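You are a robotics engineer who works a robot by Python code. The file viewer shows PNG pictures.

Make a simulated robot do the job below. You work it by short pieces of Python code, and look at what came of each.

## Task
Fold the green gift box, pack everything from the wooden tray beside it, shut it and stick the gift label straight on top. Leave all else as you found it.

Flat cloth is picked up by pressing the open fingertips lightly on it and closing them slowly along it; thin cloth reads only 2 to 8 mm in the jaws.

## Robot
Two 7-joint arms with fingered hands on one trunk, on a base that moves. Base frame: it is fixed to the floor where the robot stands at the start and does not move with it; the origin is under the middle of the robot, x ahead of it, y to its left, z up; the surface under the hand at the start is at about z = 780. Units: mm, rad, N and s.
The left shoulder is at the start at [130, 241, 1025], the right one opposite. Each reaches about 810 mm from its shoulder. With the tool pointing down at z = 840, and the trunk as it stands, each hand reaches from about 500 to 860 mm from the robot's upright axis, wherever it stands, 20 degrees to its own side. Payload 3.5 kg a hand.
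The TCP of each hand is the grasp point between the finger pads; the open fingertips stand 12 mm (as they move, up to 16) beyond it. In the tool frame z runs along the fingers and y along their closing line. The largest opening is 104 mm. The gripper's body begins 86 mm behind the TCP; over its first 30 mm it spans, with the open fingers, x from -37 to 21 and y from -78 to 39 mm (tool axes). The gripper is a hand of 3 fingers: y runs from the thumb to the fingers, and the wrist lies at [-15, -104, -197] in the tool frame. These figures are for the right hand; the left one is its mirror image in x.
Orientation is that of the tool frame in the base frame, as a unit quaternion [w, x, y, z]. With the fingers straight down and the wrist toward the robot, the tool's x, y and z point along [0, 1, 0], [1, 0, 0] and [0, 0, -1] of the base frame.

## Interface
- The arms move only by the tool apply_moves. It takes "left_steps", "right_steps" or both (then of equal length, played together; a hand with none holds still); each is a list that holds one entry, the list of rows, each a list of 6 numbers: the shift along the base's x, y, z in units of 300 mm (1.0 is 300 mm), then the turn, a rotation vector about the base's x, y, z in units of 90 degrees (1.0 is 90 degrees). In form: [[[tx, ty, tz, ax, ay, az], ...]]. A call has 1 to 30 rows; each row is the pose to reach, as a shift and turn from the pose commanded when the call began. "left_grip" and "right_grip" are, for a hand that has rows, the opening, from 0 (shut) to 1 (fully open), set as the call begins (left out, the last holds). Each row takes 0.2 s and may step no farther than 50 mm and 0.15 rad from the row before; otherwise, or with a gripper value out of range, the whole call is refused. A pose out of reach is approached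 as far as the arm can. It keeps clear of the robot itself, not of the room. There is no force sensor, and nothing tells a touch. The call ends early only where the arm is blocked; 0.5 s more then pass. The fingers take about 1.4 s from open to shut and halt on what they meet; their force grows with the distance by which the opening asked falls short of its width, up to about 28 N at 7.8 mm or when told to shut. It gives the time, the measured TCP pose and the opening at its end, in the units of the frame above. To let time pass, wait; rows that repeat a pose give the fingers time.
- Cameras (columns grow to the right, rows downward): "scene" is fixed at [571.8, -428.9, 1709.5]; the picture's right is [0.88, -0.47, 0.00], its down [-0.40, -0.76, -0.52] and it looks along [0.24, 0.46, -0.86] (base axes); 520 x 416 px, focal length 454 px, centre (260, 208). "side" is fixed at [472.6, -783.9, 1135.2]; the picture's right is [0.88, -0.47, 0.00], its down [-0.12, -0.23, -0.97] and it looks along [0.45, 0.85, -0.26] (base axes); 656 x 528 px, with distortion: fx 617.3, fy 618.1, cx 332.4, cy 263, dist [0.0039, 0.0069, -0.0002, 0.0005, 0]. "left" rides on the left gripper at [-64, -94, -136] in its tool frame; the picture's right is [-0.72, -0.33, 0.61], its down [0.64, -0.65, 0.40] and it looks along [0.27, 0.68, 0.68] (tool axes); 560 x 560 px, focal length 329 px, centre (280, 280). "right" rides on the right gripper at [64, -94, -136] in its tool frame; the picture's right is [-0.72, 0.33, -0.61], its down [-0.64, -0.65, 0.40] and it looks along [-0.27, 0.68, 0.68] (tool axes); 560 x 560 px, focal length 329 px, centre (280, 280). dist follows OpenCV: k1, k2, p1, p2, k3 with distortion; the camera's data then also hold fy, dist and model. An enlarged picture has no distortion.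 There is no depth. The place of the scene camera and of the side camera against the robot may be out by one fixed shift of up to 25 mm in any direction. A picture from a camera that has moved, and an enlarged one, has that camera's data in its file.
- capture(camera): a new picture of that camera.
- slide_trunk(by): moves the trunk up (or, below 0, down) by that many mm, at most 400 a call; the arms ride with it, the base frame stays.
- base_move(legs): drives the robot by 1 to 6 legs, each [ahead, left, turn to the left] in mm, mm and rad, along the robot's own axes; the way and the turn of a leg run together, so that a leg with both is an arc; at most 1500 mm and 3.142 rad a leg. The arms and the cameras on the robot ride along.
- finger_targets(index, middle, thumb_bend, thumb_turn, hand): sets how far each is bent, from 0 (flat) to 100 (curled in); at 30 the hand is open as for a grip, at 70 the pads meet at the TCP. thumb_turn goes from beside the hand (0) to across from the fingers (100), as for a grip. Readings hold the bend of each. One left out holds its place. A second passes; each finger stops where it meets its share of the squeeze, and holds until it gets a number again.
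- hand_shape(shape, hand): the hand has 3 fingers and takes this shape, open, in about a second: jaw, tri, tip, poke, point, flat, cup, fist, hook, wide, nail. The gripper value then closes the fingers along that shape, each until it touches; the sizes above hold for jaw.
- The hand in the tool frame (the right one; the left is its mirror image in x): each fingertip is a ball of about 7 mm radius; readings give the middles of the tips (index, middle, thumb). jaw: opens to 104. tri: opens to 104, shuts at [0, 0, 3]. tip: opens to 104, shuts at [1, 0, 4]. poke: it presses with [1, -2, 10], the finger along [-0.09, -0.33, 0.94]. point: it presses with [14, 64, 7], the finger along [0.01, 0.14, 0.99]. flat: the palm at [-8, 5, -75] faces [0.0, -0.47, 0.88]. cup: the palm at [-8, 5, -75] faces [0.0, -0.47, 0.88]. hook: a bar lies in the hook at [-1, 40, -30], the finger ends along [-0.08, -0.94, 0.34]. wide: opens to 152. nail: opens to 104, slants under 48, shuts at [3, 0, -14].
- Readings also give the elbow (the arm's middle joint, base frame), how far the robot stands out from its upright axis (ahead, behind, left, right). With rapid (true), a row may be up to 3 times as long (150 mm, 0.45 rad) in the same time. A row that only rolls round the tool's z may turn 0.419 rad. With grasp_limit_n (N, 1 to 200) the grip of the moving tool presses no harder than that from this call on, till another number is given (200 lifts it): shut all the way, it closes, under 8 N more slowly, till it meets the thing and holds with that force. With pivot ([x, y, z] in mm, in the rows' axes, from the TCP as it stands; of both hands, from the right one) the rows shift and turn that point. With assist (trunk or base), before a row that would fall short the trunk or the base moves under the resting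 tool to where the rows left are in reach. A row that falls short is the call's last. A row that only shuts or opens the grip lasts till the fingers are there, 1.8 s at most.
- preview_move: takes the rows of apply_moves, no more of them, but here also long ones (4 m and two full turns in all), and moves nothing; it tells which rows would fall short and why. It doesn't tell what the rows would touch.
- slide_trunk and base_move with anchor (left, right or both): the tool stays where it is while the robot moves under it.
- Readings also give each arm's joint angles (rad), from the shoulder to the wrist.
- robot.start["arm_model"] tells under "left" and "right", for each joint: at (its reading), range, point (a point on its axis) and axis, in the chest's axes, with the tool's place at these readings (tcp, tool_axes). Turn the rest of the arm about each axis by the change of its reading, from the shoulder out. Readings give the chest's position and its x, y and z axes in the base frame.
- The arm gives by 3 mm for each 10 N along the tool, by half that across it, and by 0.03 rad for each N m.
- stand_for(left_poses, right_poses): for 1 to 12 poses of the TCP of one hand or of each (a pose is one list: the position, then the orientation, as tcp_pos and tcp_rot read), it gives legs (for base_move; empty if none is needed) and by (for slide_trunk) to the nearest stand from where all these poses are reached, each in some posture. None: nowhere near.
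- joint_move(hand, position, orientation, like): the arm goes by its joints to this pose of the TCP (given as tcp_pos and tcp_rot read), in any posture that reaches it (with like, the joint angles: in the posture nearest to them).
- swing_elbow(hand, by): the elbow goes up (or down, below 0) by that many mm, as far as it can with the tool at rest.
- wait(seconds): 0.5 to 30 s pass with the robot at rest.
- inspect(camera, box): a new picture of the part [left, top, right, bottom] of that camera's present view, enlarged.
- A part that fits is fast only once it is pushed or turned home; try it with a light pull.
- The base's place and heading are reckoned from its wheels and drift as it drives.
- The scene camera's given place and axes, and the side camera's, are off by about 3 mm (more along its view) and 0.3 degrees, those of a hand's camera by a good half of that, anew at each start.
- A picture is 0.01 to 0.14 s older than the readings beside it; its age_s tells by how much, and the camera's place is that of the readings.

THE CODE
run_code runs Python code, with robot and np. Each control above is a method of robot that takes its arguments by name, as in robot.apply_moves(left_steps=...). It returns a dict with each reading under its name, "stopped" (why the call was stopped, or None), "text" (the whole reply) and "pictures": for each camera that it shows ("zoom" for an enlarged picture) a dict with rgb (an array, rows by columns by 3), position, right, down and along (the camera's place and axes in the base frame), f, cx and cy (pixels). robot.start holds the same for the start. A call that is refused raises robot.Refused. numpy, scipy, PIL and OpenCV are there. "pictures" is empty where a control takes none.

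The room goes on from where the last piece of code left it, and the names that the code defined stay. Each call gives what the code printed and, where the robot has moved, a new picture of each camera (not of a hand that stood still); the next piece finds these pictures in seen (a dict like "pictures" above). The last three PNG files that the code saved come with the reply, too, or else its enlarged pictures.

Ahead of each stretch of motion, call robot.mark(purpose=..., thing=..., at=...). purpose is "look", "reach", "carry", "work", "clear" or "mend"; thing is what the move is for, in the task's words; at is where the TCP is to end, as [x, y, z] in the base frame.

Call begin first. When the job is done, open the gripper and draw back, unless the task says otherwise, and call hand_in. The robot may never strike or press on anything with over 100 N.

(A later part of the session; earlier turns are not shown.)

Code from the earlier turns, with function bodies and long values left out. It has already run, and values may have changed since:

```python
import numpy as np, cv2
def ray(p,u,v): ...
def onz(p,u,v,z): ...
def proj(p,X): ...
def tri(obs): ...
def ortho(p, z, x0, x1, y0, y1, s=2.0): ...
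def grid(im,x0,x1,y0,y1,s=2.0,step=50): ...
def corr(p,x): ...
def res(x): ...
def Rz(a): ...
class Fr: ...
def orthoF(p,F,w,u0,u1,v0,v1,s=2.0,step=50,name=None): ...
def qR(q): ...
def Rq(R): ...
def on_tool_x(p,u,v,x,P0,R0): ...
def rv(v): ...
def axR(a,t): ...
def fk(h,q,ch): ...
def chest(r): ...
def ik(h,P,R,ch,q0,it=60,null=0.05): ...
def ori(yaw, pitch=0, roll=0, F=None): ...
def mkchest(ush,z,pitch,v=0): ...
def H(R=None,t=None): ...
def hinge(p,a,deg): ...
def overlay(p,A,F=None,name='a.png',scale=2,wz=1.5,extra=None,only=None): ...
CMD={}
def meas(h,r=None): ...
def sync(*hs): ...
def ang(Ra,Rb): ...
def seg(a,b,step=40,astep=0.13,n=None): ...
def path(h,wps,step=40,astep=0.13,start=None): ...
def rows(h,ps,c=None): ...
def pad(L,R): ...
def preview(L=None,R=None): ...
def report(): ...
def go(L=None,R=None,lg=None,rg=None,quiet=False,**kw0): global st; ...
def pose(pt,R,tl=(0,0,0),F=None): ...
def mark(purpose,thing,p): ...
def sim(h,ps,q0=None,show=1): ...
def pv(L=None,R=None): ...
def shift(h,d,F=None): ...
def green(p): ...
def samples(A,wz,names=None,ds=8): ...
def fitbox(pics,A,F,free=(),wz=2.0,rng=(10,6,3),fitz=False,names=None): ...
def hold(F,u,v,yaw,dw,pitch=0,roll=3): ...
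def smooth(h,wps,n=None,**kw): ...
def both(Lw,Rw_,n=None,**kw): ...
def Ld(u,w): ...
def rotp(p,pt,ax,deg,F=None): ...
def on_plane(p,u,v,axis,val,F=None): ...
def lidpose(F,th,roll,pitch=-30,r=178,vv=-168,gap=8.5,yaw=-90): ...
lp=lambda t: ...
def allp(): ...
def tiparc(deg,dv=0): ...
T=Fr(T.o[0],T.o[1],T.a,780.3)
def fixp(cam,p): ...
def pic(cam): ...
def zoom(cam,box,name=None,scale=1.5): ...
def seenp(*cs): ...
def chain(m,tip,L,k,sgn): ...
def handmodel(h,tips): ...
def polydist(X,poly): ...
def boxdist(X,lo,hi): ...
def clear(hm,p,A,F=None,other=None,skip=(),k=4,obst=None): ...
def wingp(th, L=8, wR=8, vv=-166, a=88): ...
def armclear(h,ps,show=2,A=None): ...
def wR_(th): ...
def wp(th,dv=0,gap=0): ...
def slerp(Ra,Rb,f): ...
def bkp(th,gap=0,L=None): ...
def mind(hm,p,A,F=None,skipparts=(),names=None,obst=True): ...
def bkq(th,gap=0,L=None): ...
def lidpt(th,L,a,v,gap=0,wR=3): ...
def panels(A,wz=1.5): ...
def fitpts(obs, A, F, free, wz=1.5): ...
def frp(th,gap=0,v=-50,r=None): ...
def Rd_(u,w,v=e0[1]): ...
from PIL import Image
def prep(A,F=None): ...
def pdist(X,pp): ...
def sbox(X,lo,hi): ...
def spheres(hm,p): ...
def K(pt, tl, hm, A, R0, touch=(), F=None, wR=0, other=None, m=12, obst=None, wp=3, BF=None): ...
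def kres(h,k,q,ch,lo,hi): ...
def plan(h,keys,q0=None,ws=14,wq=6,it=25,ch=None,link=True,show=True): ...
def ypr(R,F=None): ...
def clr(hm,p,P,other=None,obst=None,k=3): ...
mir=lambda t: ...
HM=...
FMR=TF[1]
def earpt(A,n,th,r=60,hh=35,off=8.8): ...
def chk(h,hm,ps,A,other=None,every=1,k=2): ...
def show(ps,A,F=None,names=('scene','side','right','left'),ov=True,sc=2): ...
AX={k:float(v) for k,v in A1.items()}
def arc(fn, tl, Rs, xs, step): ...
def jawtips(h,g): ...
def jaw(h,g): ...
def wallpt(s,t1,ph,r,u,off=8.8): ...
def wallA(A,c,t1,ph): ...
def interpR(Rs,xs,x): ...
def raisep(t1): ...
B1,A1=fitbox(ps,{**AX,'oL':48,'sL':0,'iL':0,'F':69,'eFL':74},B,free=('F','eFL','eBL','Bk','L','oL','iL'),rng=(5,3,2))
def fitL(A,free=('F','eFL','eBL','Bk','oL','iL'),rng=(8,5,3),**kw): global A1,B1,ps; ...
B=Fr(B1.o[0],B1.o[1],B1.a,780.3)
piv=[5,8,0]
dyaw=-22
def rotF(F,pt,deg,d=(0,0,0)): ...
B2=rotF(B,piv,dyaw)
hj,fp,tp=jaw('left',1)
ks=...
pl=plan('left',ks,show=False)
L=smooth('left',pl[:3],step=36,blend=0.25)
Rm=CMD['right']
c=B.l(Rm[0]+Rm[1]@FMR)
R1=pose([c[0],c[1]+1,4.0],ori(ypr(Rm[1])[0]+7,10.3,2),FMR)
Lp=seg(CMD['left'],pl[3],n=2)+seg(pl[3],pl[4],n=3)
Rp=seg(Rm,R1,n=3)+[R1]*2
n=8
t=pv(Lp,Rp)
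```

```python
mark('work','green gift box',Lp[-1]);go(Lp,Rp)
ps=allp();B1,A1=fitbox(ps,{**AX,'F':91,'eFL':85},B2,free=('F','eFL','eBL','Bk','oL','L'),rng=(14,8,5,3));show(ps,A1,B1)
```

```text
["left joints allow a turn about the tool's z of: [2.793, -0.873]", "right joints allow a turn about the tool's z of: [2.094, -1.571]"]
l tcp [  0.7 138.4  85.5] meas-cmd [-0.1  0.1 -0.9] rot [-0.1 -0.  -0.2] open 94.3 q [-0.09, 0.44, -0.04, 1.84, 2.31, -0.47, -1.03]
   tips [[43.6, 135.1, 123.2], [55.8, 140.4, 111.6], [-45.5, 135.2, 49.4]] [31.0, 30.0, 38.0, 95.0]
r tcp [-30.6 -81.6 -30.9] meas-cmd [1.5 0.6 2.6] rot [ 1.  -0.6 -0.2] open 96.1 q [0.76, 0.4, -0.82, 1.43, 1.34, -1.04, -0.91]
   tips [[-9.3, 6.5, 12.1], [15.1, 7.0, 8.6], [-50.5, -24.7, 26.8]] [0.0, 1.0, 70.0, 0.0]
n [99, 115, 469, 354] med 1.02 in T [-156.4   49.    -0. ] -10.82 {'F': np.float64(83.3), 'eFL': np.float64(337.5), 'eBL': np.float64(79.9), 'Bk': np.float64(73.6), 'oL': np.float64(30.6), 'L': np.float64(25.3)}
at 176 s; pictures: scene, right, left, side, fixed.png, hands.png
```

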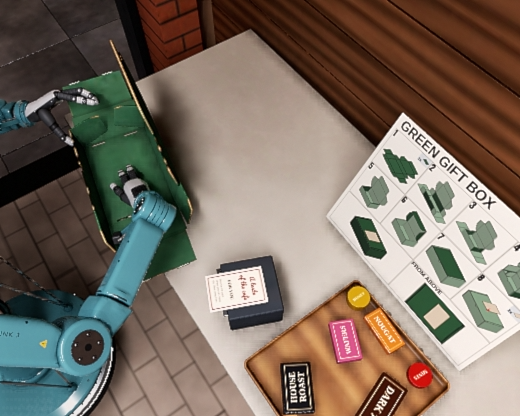

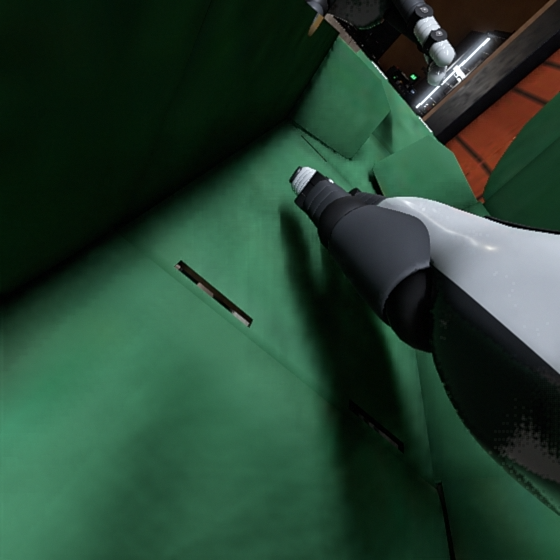

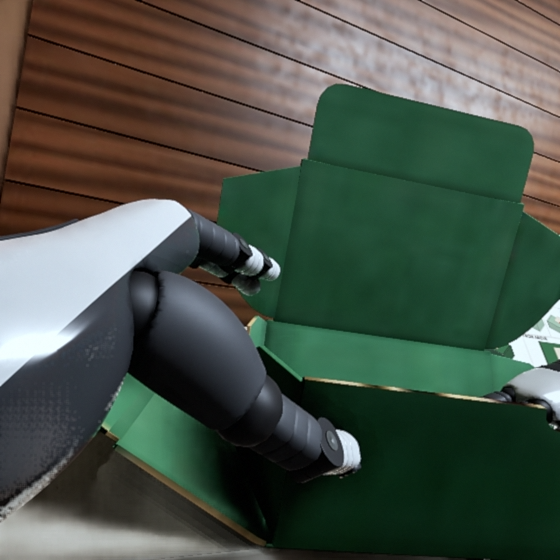

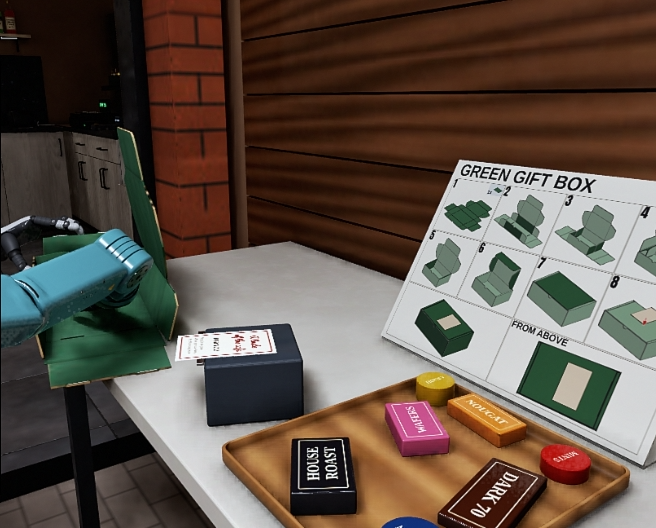

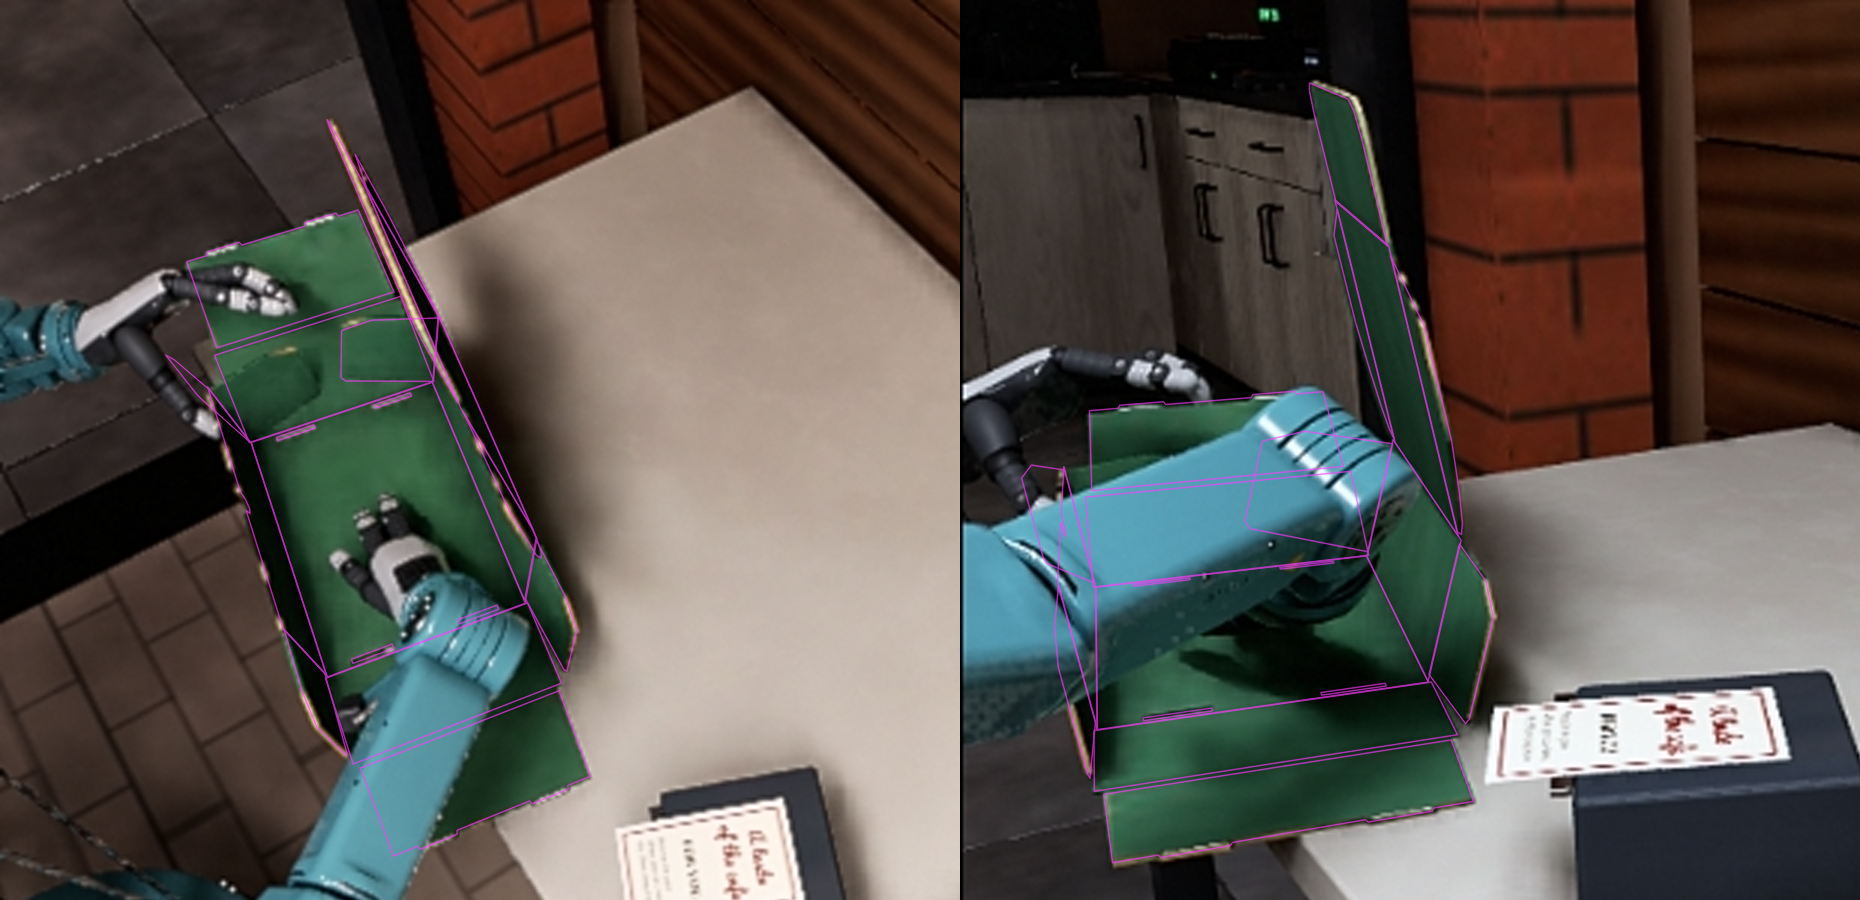

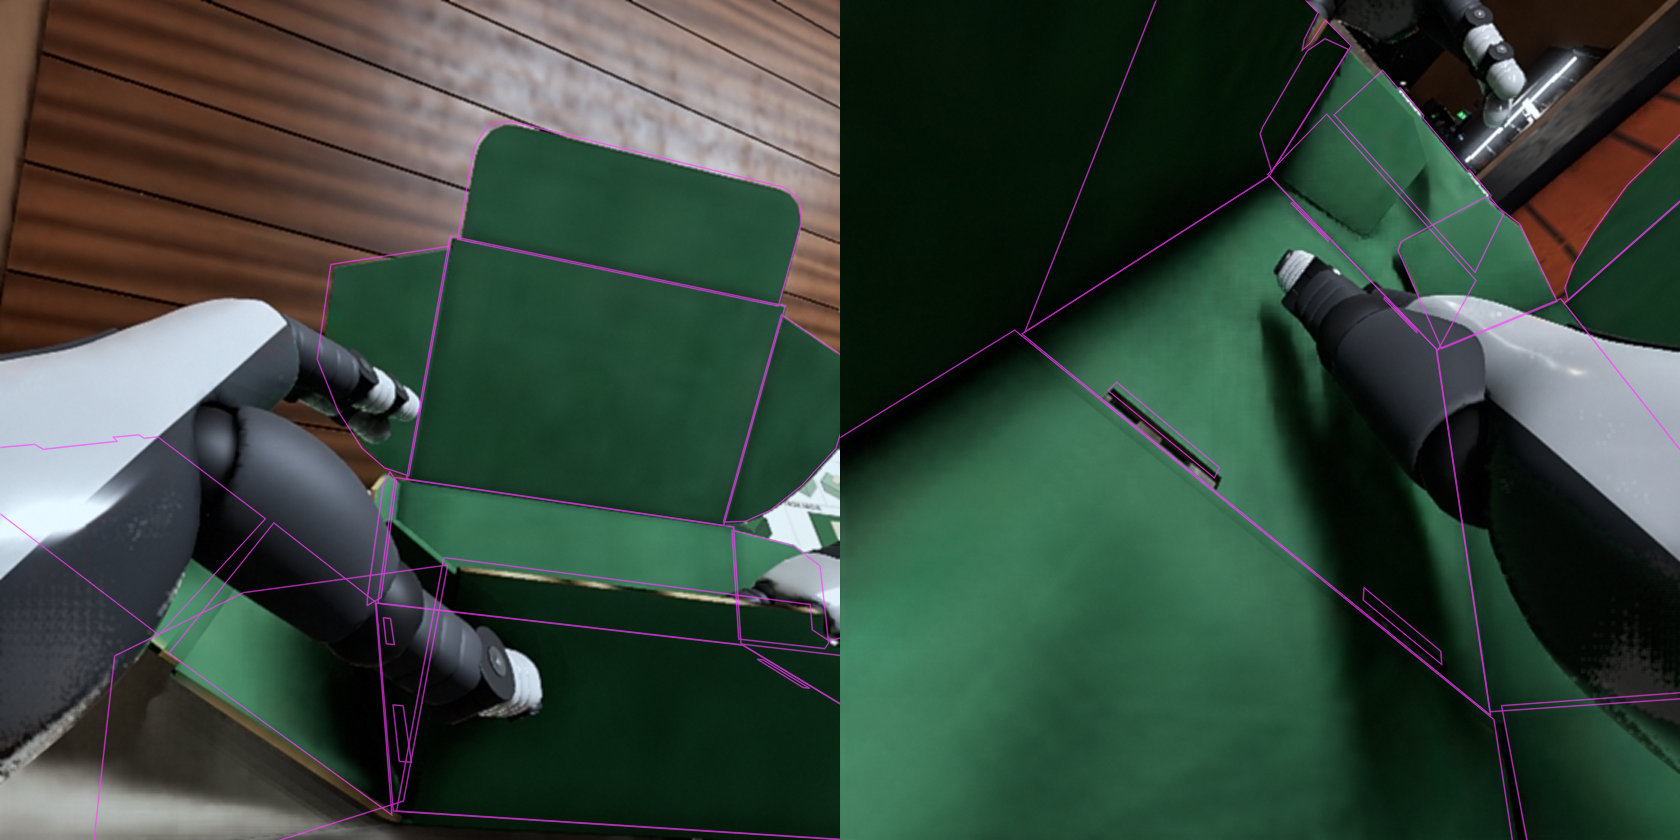

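```python
B=Fr(B1.o[0],B1.o[1],B1.a,780.3)
mark('reach','green gift box',pose([-30,95,75],ori(18,10,-45)))
st=robot.hand_shape(shape='wide',hand='left');report();print(st['left_fingertips'])
fitL({**AX,'F':74,'eFL':72,'oL':35},free=('F','eFL','eBL','Bk','oL','L'),rng=(7,4,3))
```

```text
l tcp [-56.6 124.2  85.8] meas-cmd [ 0.2  0.1 -0.6] rot [-0.1 -0.2 -0.1] open 151.1 q [-0.09, 0.43, -0.04, 1.84, 2.31, -0.47, -1.04]
   tips [[-7.5, 159.3, 144.2], [-1.3, 166.4, 129.7], [-126.4, 106.6, 40.3]] [15.0, 17.0, 0.0, 100.0]
r tcp [ -1.1 -91.4 -32.2] meas-cmd [0.5 0.6 1.3] rot [ 0.8  0.2 -0.2] open 96.1 q [0.76, 0.4, -0.82, 1.43, 1.34, -1.05, -0.91]
   tips [[-15.4, -1.7, 10.3], [7.9, 8.9, 7.6], [-41.2, -46.3, 25.4]] [0.0, 0.0, 70.0, 0.0]
[[-6.4, 82.5, -14.3], [10.6, 80.7, -11.7], [-0.4, -83.9, -14.9]]
n [94, 131, 400, 354] med 1.25 in T [-156.2   48.    -0. ] -10.85 {'F': np.float64(72.5), 'eFL': np.float64(67.8), 'eBL': np.float64(78.4), 'Bk': np.float64(74.0), 'oL': np.float64(31.2), 'L': np.float64(24.8)}
at 178 s; pictures: scene, left, side, fixed.png, hands.png
```

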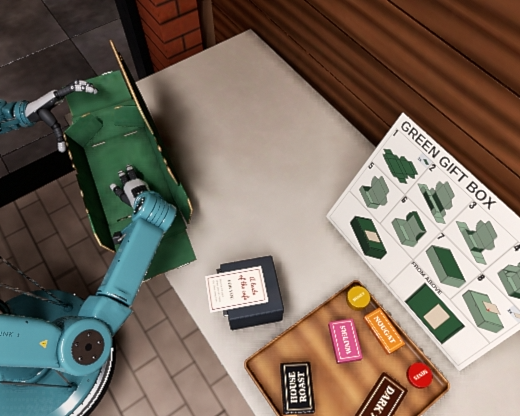

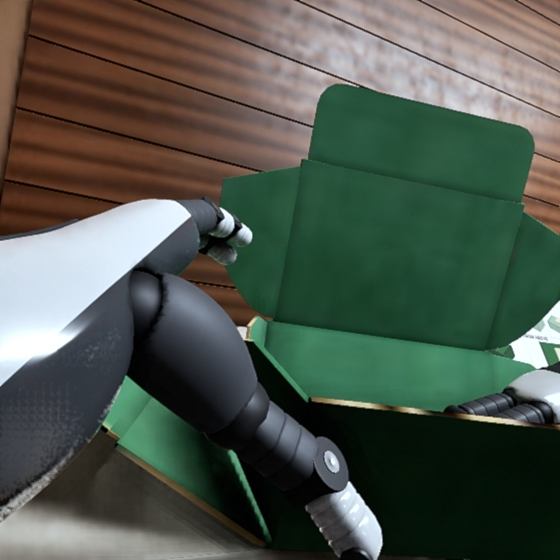

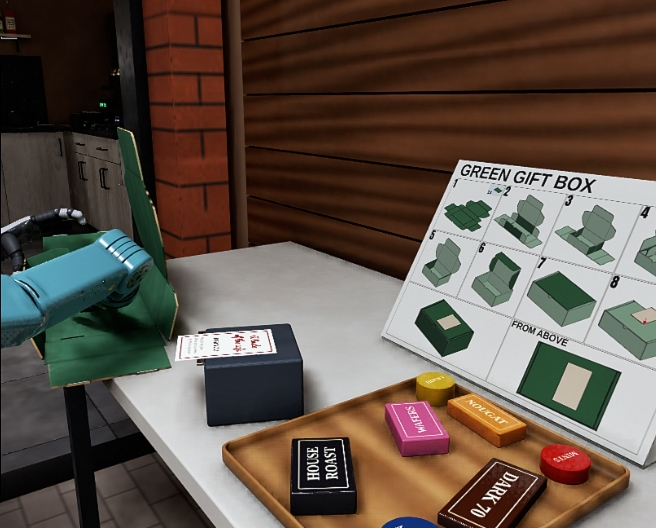

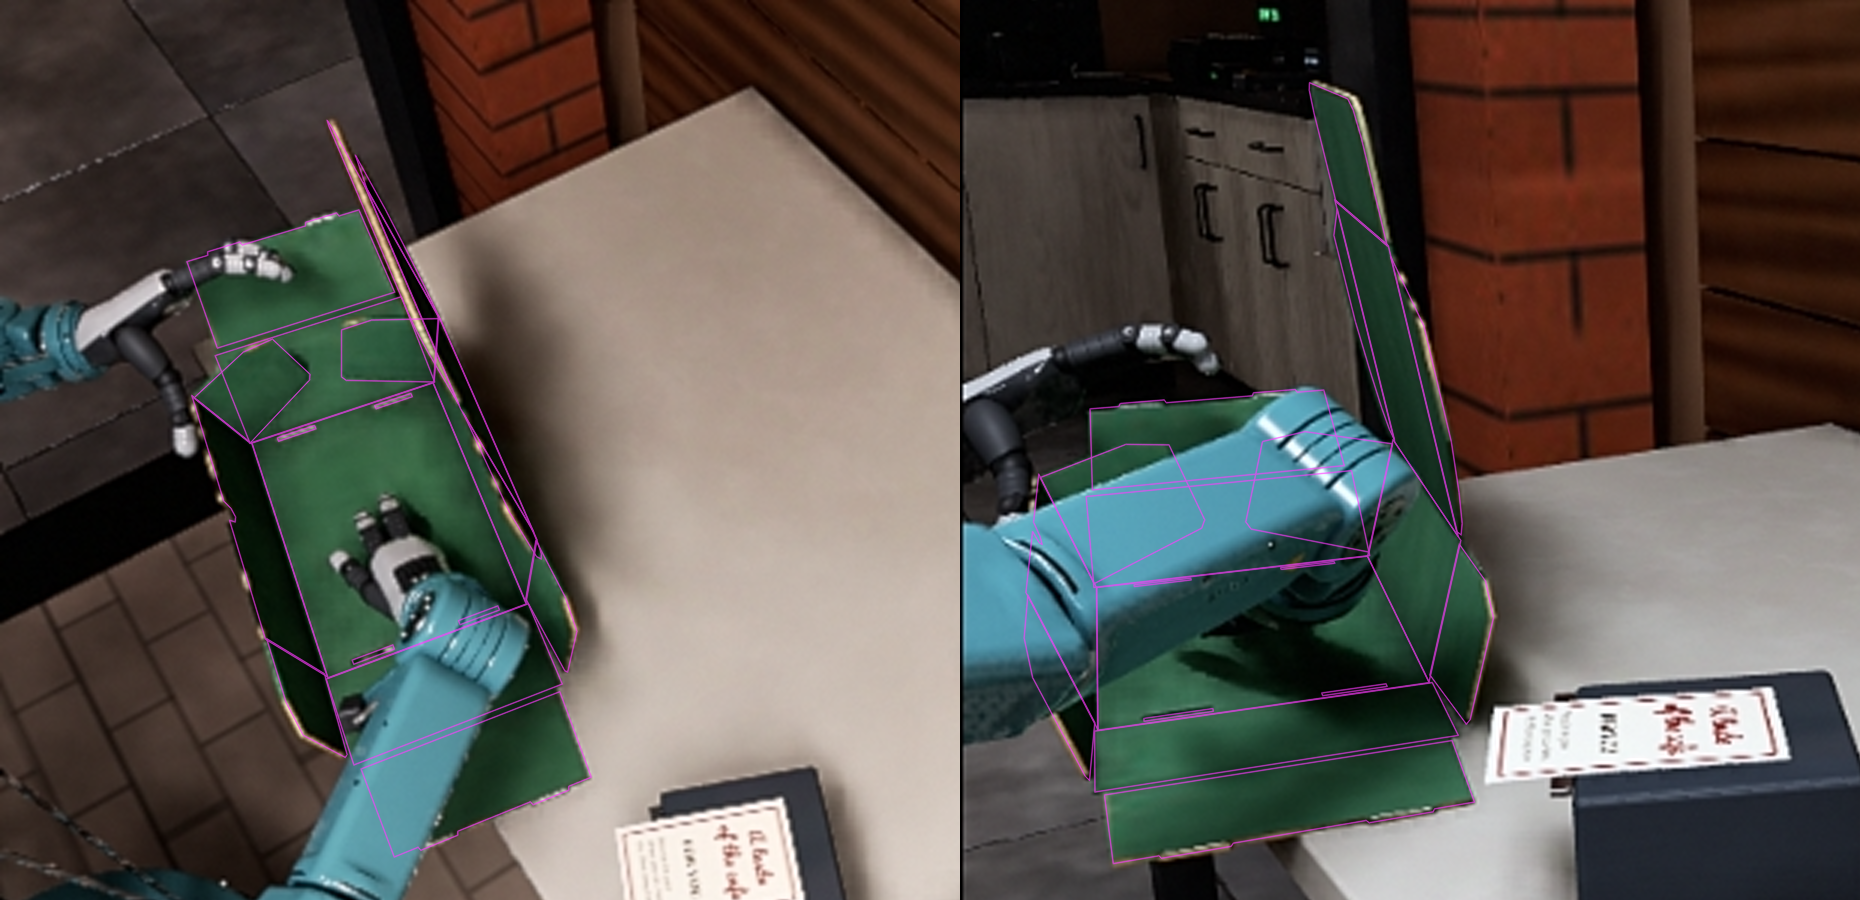

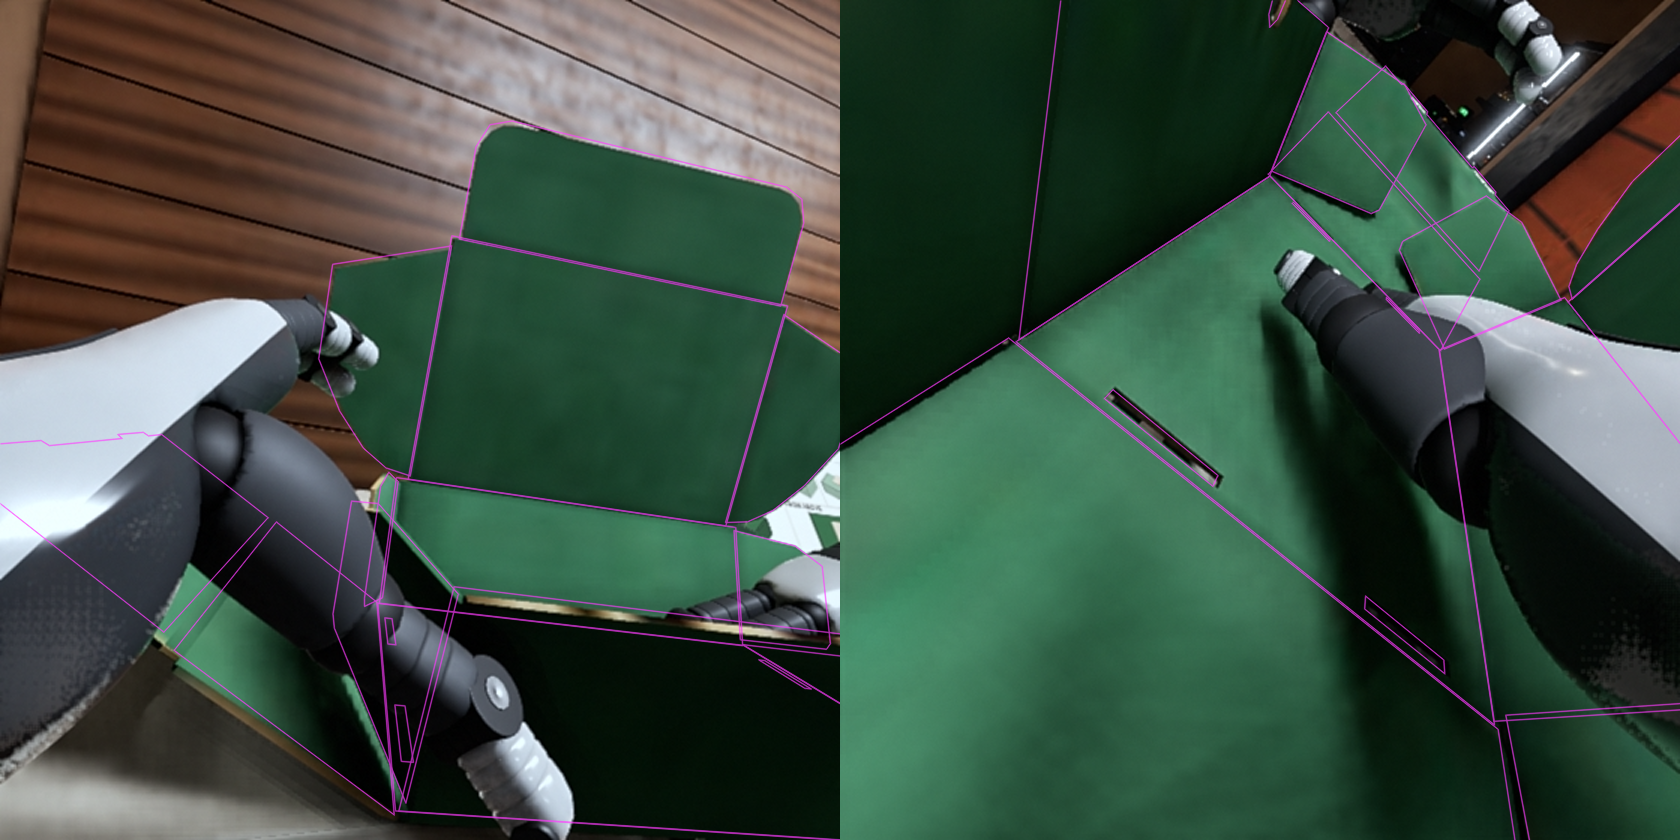

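```python
B=Fr(B1.o[0],B1.o[1],B1.a,780.3);AX.update(F=72.5,eFL=68,eBL=78.4,Bk=74,oL=31,L=25)
def widetips(h,g):
    if g<=0.684: return jawtips(h,g/0.684)
    f=(g-0.684)/0.316;t=jawtips('left',1)*(1-f)+f*np.array([[-6.4,82.5,-14.3],[10.6,80.7,-11.7],[-0.4,-83.9,-14.9]]);t[:,2]+=8*f*(1-f)
    return t if h=='left' else mir(t)
def holdpose(Bk,th,r,g,R,up=7.3,out=-2.0):
    t=widetips('left',g);e=earpt({'Bk':Bk},'eBL',th,r,74.6,out+0.0)
    return pose(e+[0,0,up],R,t[0]),t
for Bk,F,th,r,g,R,up in((74,80,62,52,1,ori(14,12,-47),11),(74,84,100,52,1,ori(16,10,-45),10.5),(79,85,104,52,.95,ori(17,10,-45),7.3),(90,87,110,52,.78,ori(18,10,-45),7.3),(90,87,110,52,.78,ori(20,14,-45),7.3)):
    p,t=holdpose(Bk,th,r,g,R,up);print(np.round(B.l(p[0]+t@p[1].T)).tolist(),clr(handmodel('left',t),p,prep({**AX,'Bk':Bk,'F':F,'eBL':max(th,78),'eFL':72,'oL':25}),k=5))
    X,r_=spheres(handmodel('left',t),p);print('   ear gaps idx/mid',np.round(pdist(p[0]+t@p[1].T,[q for q in prep({**AX,'Bk':Bk,'eBL':max(th,78)}) if q[0]=='eBL'][0])[:2]-7.3,1))
```

```text
[[57.0, 147.0, 97.0], [56.0, 157.0, 83.0], [-101.0, 112.0, 59.0]] F/th2:-4 eFL/th2:-3 eBL/idx3:8 wL/idx3:34 L/idx3:43
   ear gaps idx/mid [ 7.7 13. ]
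[[53.0, 114.0, 98.0], [51.0, 123.0, 84.0], [-105.0, 73.0, 65.0]] eBL/mid3:-1 F/th2:5 eFL/th2:20 L/idx3:38 wL/idx3:38
   ear gaps idx/mid [ 2.5 -0.8]
[[47.0, 110.0, 92.0], [44.0, 120.0, 78.0], [-104.0, 69.0, 60.0]] eBL/mid3:-1 F/th2:3 eFL/th1:18 L/idx3:37 wL/mid2:37
   ear gaps idx/mid [-0.5 -0.7]
[[33.0, 105.0, 83.0], [32.0, 116.0, 70.0], [-93.0, 69.0, 57.0]] F/th2:-7 eBL/idx3:-0 eFL/th1:15 wL/mid2:34 L/idx3:34
   ear gaps idx/mid [-0.4  0.1]
[[33.0, 105.0, 83.0], [32.0, 116.0, 71.0], [-89.0, 65.0, 48.0]] F/th2:-8 eBL/idx3:-0 eFL/th1:12 L/idx3:34 wL/mid2:34
   ear gaps idx/mid [-0.4  0.2]
at 178 s; pictures: none, as the robot has not moved
```

```python
p1,t=holdpose(74,64,55,1,ori(16,13,-47),11);p2,_=holdpose(74,100,53,1,ori(16,10,-45),10.5);p3,_=holdpose(74,103,53,1,ori(16,10,-45),6.0)
hw=handmodel('left',t)
L=smooth('left',[p1],step=25,astep=0.11)+seg(p1,p2,n=4)+[p3]
chk('left',hw,L,{**AX,'F':80},k=3);t_=pv(L);print(t_)
if t_=='ok':
    go(L);fitL({**AX,'F':82,'eFL':72,'eBL':102,'oL':28},free=('F','eFL','eBL','Bk','oL','L'),rng=(7,4,3))
    z=zoom('right',[330,20,500,220],'/tmp/z.png',1.2)
```

```text
l 0 [-53. 124.  84.] F/th3:26 eFL/th3:30 iL/palm:41
  l 1 [-45. 123.  80.] F/th3:22 eFL/th2:25 eBL/mid3:34
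  l 2 [-37. 122.  76.] F/th3:17 eFL/th2:17 eBL/mid3:24
  l 3 [-30. 121.  71.] F/th2:9 eFL/th2:9 eBL/mid3:16
  l 4 [-22. 120.  67.] F/th2:-0 eFL/th2:1 eBL/idx3:11
  l 5 [-19. 120.  65.] F/th2:-4 eFL/th2:-3 eBL/idx3:7
  l 6 [-20. 111.  66.] F/th2:-3 eFL/th2:-1 eBL/idx3:3
  l 7 [-20. 103.  67.] eBL/mid3:-4 F/th2:-2 eFL/th2:6
  l 8 [-21.  95.  68.] eBL/mid3:-6 F/th2:-1 eFL/th2:12
  l 9 [-22.  86.  69.] eBL/mid3:-2 F/th2:1 eFL/th2:20
  l 10 [-21.  84.  65.] eBL/mid2:-5 F/th2:-1 eFL/th1:18
ok
["left joints allow a turn about the tool's z of: [0.349, 0.0]"]
l tcp [-22.6  85.2  64.9] meas-cmd [-1.3  1.7  0.3] rot [ 0.  -0.2  0.1] open 151.1 q [1.34, 1.04, -1.85, 2.05, 2.82, 0.49, -0.61]
   tips [[51.4, 112.5, 93.9], [50.5, 124.0, 82.0], [-106.6, 70.5, 62.5]] [14.0, 16.0, 0.0, 100.0]
r tcp [  0.  -91.4 -31.9] meas-cmd [ 1.9 -0.5  1.6] rot [ 0.9  0.1 -0.6] open 96.1 q [0.76, 0.4, -0.82, 1.44, 1.34, -1.05, -0.9]
   tips [[-13.7, -1.8, 10.7], [8.6, 9.3, 6.8], [-39.8, -46.2, 25.8]] [0.0, 0.0, 70.0, 0.0]
n [116, 113, 529, 303] med 1.37 in T [-153.    42.3   -0. ] -11.75 {'F': np.float64(88.5), 'eFL': np.float64(69.3), 'eBL': np.float64(98.1), 'Bk': np.float64(74.5), 'oL': np.float64(26.1), 'L': np.float64(24.1)}
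at 181 s; pictures: scene, left, side, fixed.png, hands.png, z.png
```

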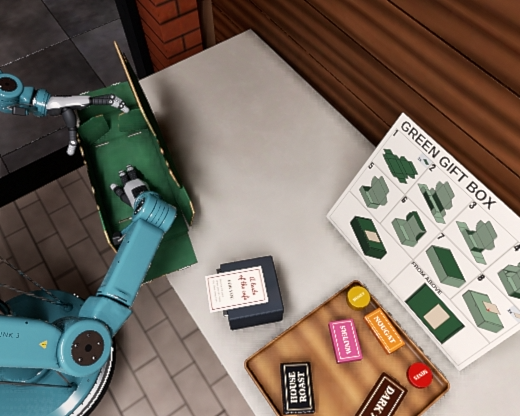

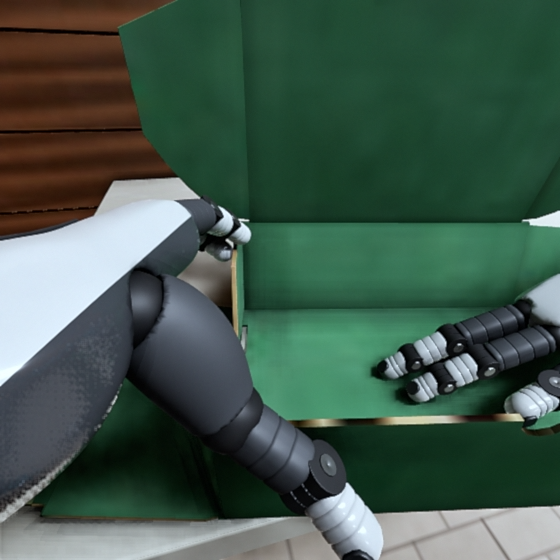

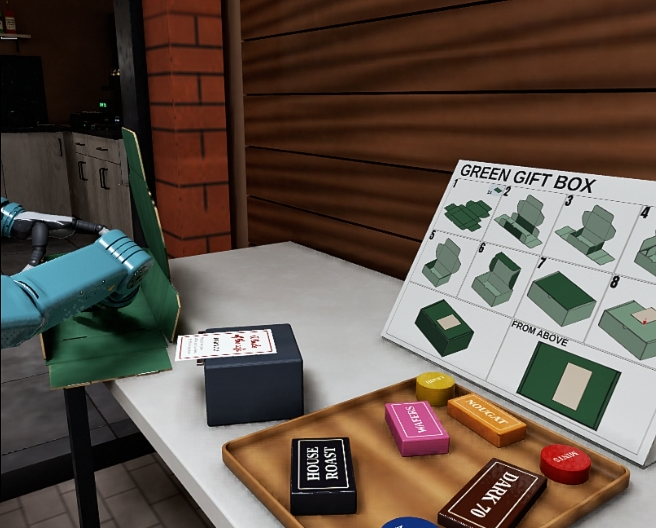

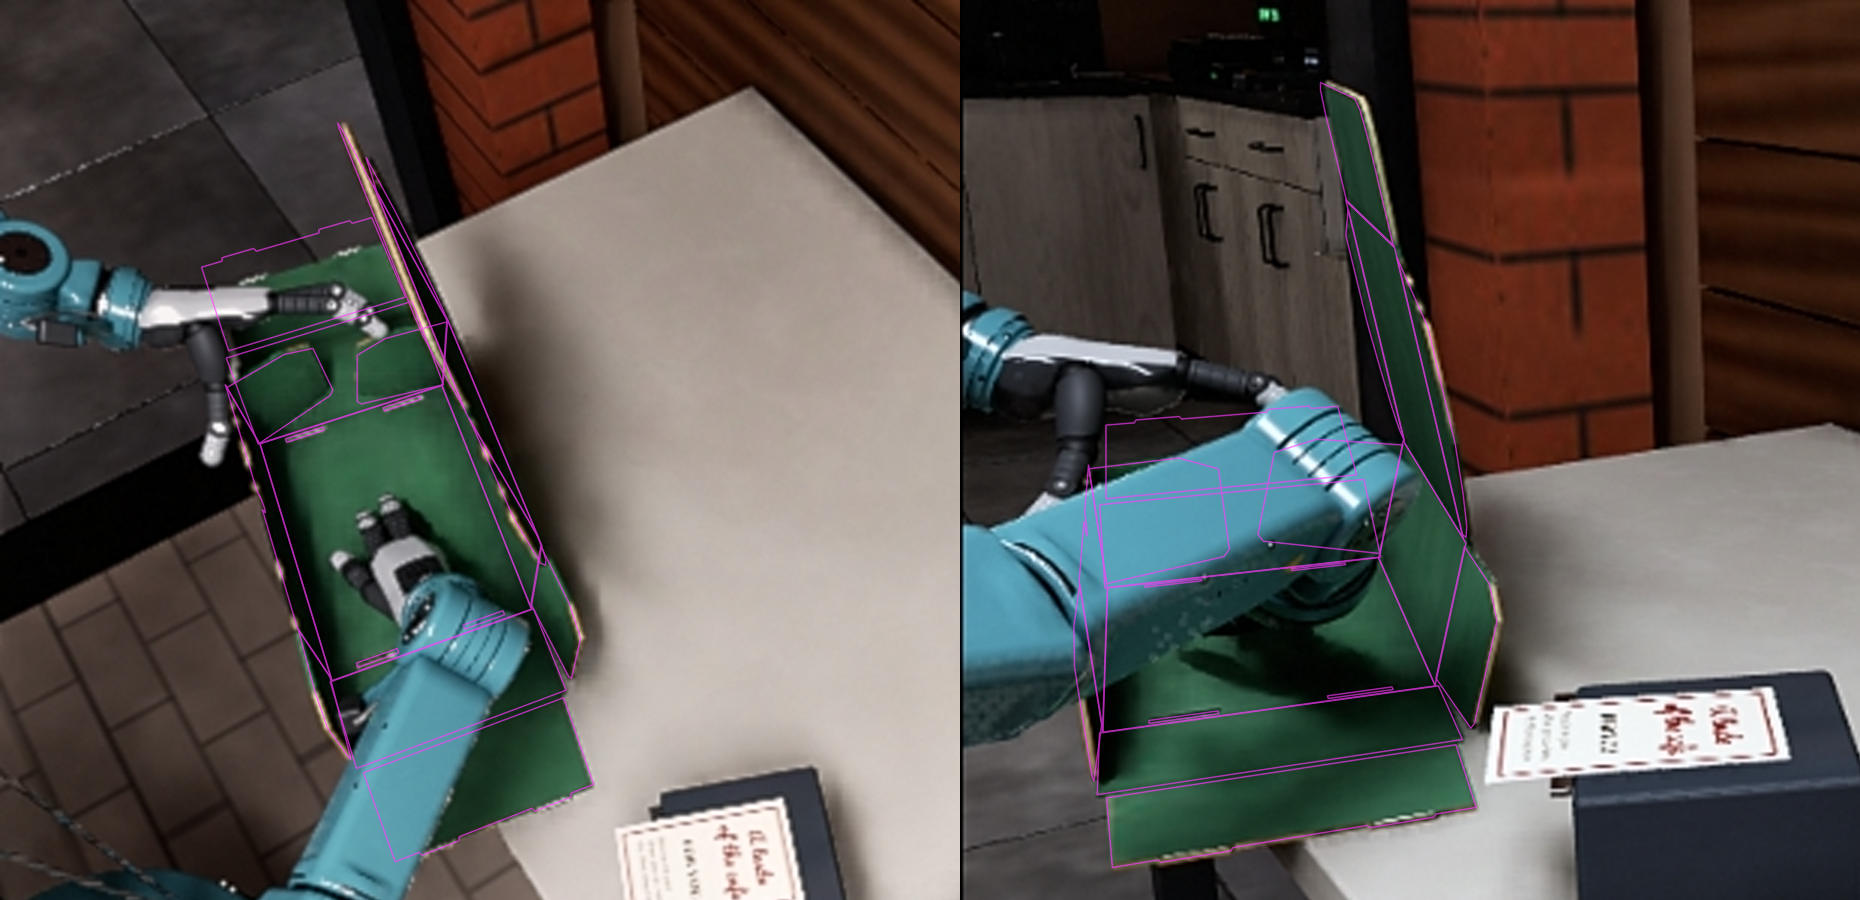

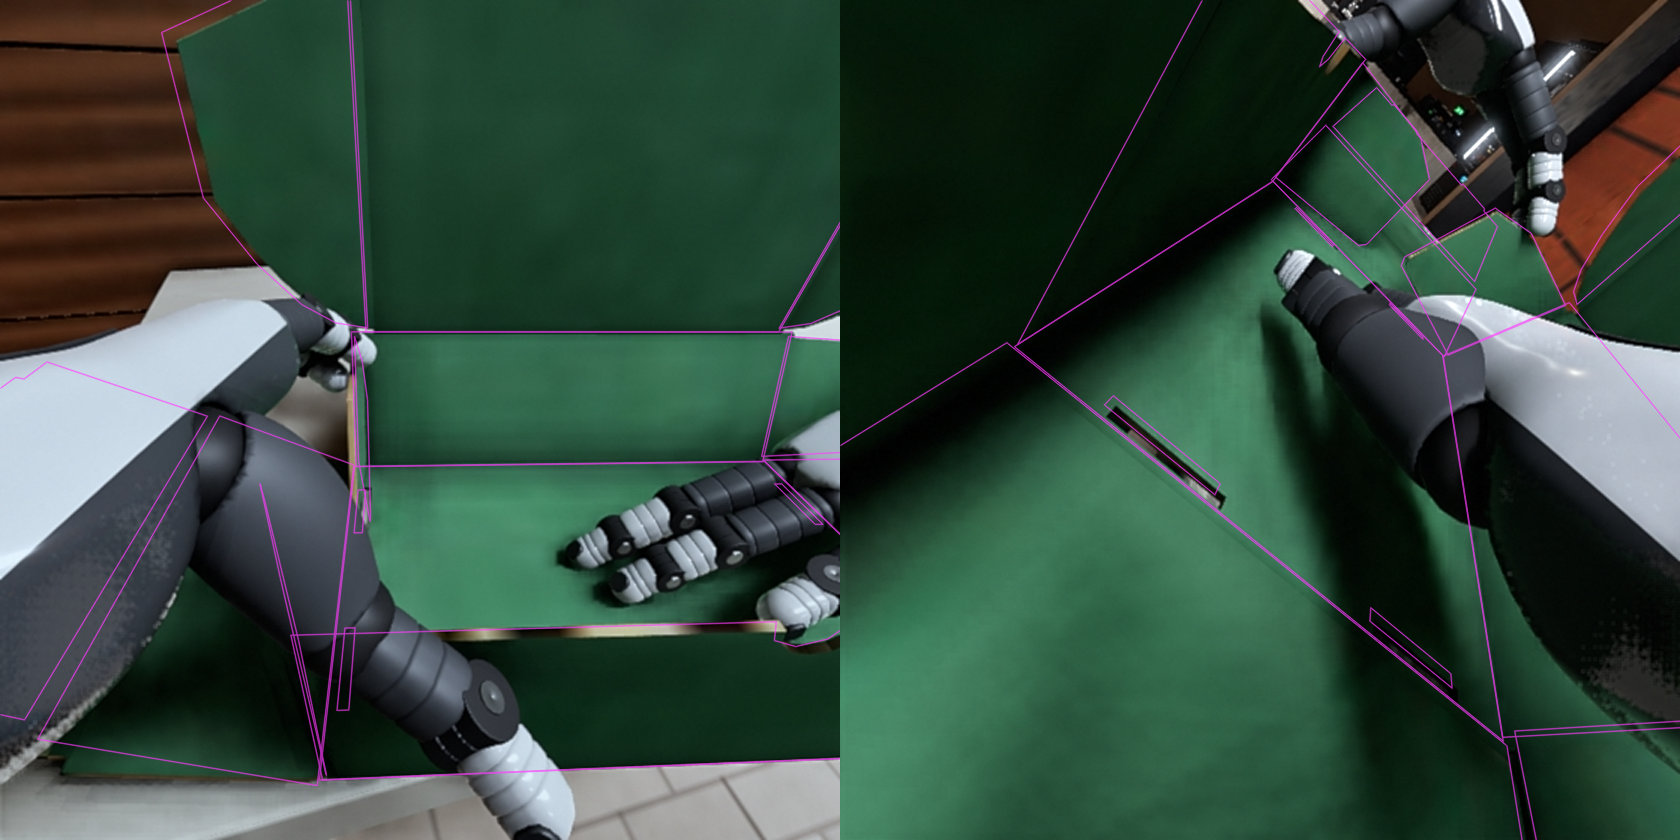

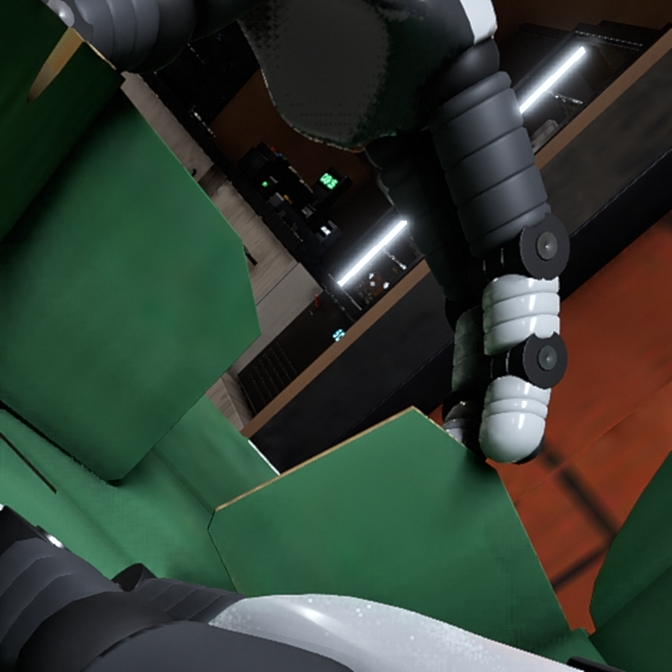

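```python
B=Fr(B1.o[0],B1.o[1],B1.a,780.3);AX.update(F=88.5,eFL=70,eBL=99,Bk=74.5,oL=10,L=24.5)
pm,Rm=meas('left');tips=B.l(np.array(st['left_fingertips'])@Rm.T+pm);print(np.round(tips,1),ypr(Rm))
print([ (r,np.round(earpt(AX,'eBL',99,r,74.6,0),1)) for r in (40,45,50)])
def lidpt2(A,s,v,off):
    M=hinge([81.5,0,1.5],[0,-1,0],A['Bk'])@hinge([161.5,0,1.5],[0,-1,0],A['L']);return (M@np.array([161.5+s,v,1.5+off,1]))[:3]
Rl=ori(18,10,-45);pF,tF=holdpose(90,107,47,.86,Rl,7.3)
print(np.round(B.l(pF[0]+tF@pF[1].T),1),np.round(B.l(pF[0])-B.l(pm),1))
for p,t,A in(((pm,Rm),np.array(st['left_fingertips']),AX),(pF,tF,{**AX,'Bk':90,'eBL':107})): print(clr(handmodel('left',t),p,prep(A),k=4))
othL=spheres(handmodel('left',tF),pF);hf=HM['right','flat'];AU={**AX,'Bk':90,'eBL':107}
ks=[K([0,-25,50],FMR,hf,AU,ori(82,12,2),other=othL),K([-15,-55,115],FMR,hf,AU,ori(65,18,0),other=othL),K(lidpt2(AU,115,-45,30),FMR,hf,AU,ori(40,28,0),other=othL)]
LS=(24,0,-20,-40)
for Lx in LS: ks.append(K(lidpt2({**AU,'L':Lx},115,-45,8.8),FMR,hf,{**AU,'L':Lx},ori(35,28,0),('L',),other=othL))
pl=plan('right',ks)
```

```text
[[  45.3  118.2   93.9]
 [  44.2  129.8   82. ]
 [-112.    73.8   62.5]] [17, 10, -45]
[(40, array([ 63.4, 118.2,  83.9])), (45, array([ 58.6, 117.5,  85.3])), (50, array([ 53.8, 116.7,  86.6]))]
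[[ 37.1 108.8  83.4]
 [ 35.1 119.4  70.1]
 [-99.9  69.4  54.5]] [-1.3 -1.4 -1.6]
eBL/idx3:-1 F/th2:17 eFL/th1:23 wL/mid2:45
eBL/idx3:-1 F/th2:0 eFL/th1:13 L/idx3:31
0 [  0. -25.  50.] ypr [92, 10, -14] e0 [ 0.7  0.6 -0.8  1.8  1.1 -0.9 -0.7] F/th2:11 eFR/th2:13 base/idx3:34
1 [-15. -55. 115.] ypr [88, 11, -18] e0 [ 0.6  0.8 -0.7  2.1  1.  -1.  -0.5] F/th2:21 eFR/th2:23 wR/palm:55
2 [  7. -45. 174.] ypr [83, 14, -21] e0 [ 0.7  0.7 -0.7  2.2  0.8 -1.  -0.3] L/mid3:21 T/mid1:26 wR/mid1:30
3 [ 27. -45. 183.] ypr [79, 16, -24] e0 [ 0.7  0.7 -0.7  2.3  0.7 -1.  -0.1] L/mid3:-0 T/mid1:12 wR/mid1:18
4 [ 73. -45. 196.] ypr [74, 18, -26] e0 [ 0.8  0.7 -0.8  2.2  0.6 -1.  -0.1] L/mid3:-0 T/mid2:28 wR/mid1:39
5 [113. -45. 193.] ypr [71, 18, -28] e0 [ 0.8  0.7 -0.8  2.   0.5 -1.  -0.1] L/mid3:-0 T/mid2:34 wR/mid1:48
6 [149. -45. 175.] ypr [68, 18, -29] e0 [ 0.8  0.6 -0.8  1.9  0.5 -0.9 -0.1] L/mid3:-0 T/mid3:36 wR/mid1:50
at 181 s; pictures: none, as the robot has not moved
```

```python
def earM(A,n):
    s=1 if n[2]=='L' else -1
    return (hinge([-81.5,0,1.5],[0,1,0],A['F']) if n[1]=='F' else hinge([81.5,0,1.5],[0,-1,0],A['Bk']))@hinge([0,s*124.5,1.5],[s,0,0],A[n])
loc=np.linalg.inv(earM(AX,'eBL'))@np.r_[tips[0],1];print('h,r,off',np.round(loc[:3]-[81.5,124.5,1.5],1))
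loc[2]=1.5+2.0
def hp(Bk,th,g,dep,R=Rl):
    t=widetips('left',g);return pose((earM({'Bk':Bk,'eBL':th},'eBL')@loc)[:3]+np.array([0.15,0,-1])*dep,R,t[0]),t
g=0.87;pF,tF=hp(90.5,107,g,0);print(np.round(B.l(pF[0]+tF@pF[1].T),1),np.round(B.l(pF[0])-B.l(CMD['left'][0]),1),clr(handmodel('left',tF),pF,prep({**AX,'Bk':90,'eBL':107}),k=3))
pD,_=hp(90.5,107,g,6.5)
Lp=seg(CMD['left'],pF,n=2)+seg(pF,pD,n=2)
Rp=[shift('right',[0,-2,12])]+smooth('right',pl[:3],start=shift('right',[0,-2,12]),step=36,blend=0.25)
print(len(Rp),pv(Lp,Rp));chk('right',hf,Rp,AU,k=2)
```

```text
h,r,off [79.4 59.8 -3.1]
[[  24.2  105.1   80.4]
 [  22.1  115.6   67. ]
 [-114.2   65.1   51.2]] [-16.   -4.1  -4.8] eBL/idx3:-1 F/th1:13 eFL/th1:20
8 ok
  r 0 [ -5. -88. -21.] wR/wrist:-17 base/mid3:6
  r 1 [ -4. -98. -13.] wR/wrist:-3 base/idx3:14
  r 2 [  -3. -115.    2.] F/th2:13 eFR/th1:17
  r 3 [  -6. -132.   23.] F/th2:7 eFR/th2:9
  r 4 [ -16. -145.   51.] F/th2:3 eFR/th2:6
  r 5 [ -20. -152.   82.] F/th2:30 eFR/th2:32
  r 6 [ -12. -145.  113.] L/mid2:32 wR/mid1:38
  r 7 [  -9. -142.  126.] L/mid3:21 T/mid1:26
at 181 s; pictures: scene, side
```

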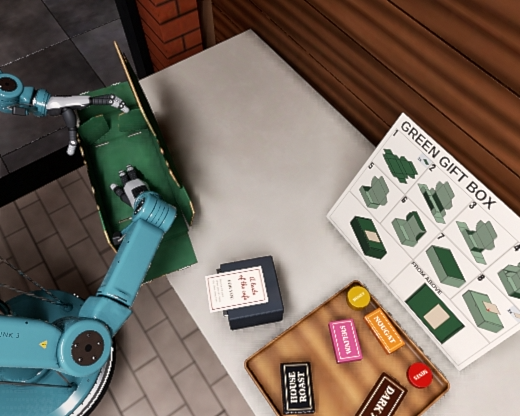

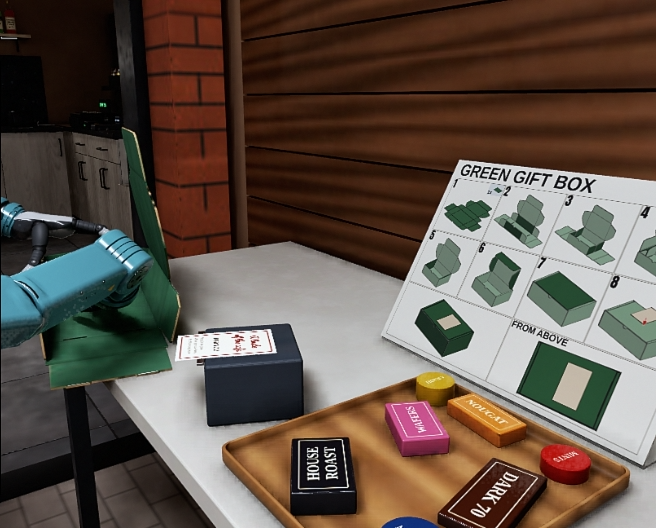

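```python
def drawhand(p,hm,ps_,im,scale=1,parts=None):
    X,r=spheres(hm,ps_);uv=proj(p,X)*scale;d=(X-p['position'])@p['along']
    for a,rr,dd,n in zip(uv,r,d,hm[2]):
        if dd>20 and (parts is None or n[:2] in parts): cv2.circle(im,(int(a[0]),int(a[1])),int(rr*p['f']/dd*scale),(255,255,0),1,cv2.LINE_AA)
    return im
hw=handmodel('left',st['left_fingertips']);ims=[]
for c,bx in(('scene',[35,75,145,185]),('side',[0,185,110,295]),('right',[290,0,450,160])):
    z=zoom(c,bx);s=620/z['rgb'].shape[0];ims.append(drawhand(z,hw,meas('left'),overlay(z,AX,B,None,s,only=('F','eFL','eBL','oL','iL')),s,('th',))[:620,:620])
Image.fromarray(np.concatenate(ims,1)).save('/tmp/z.png')
```

```text
at 181 s; pictures: z.png
```

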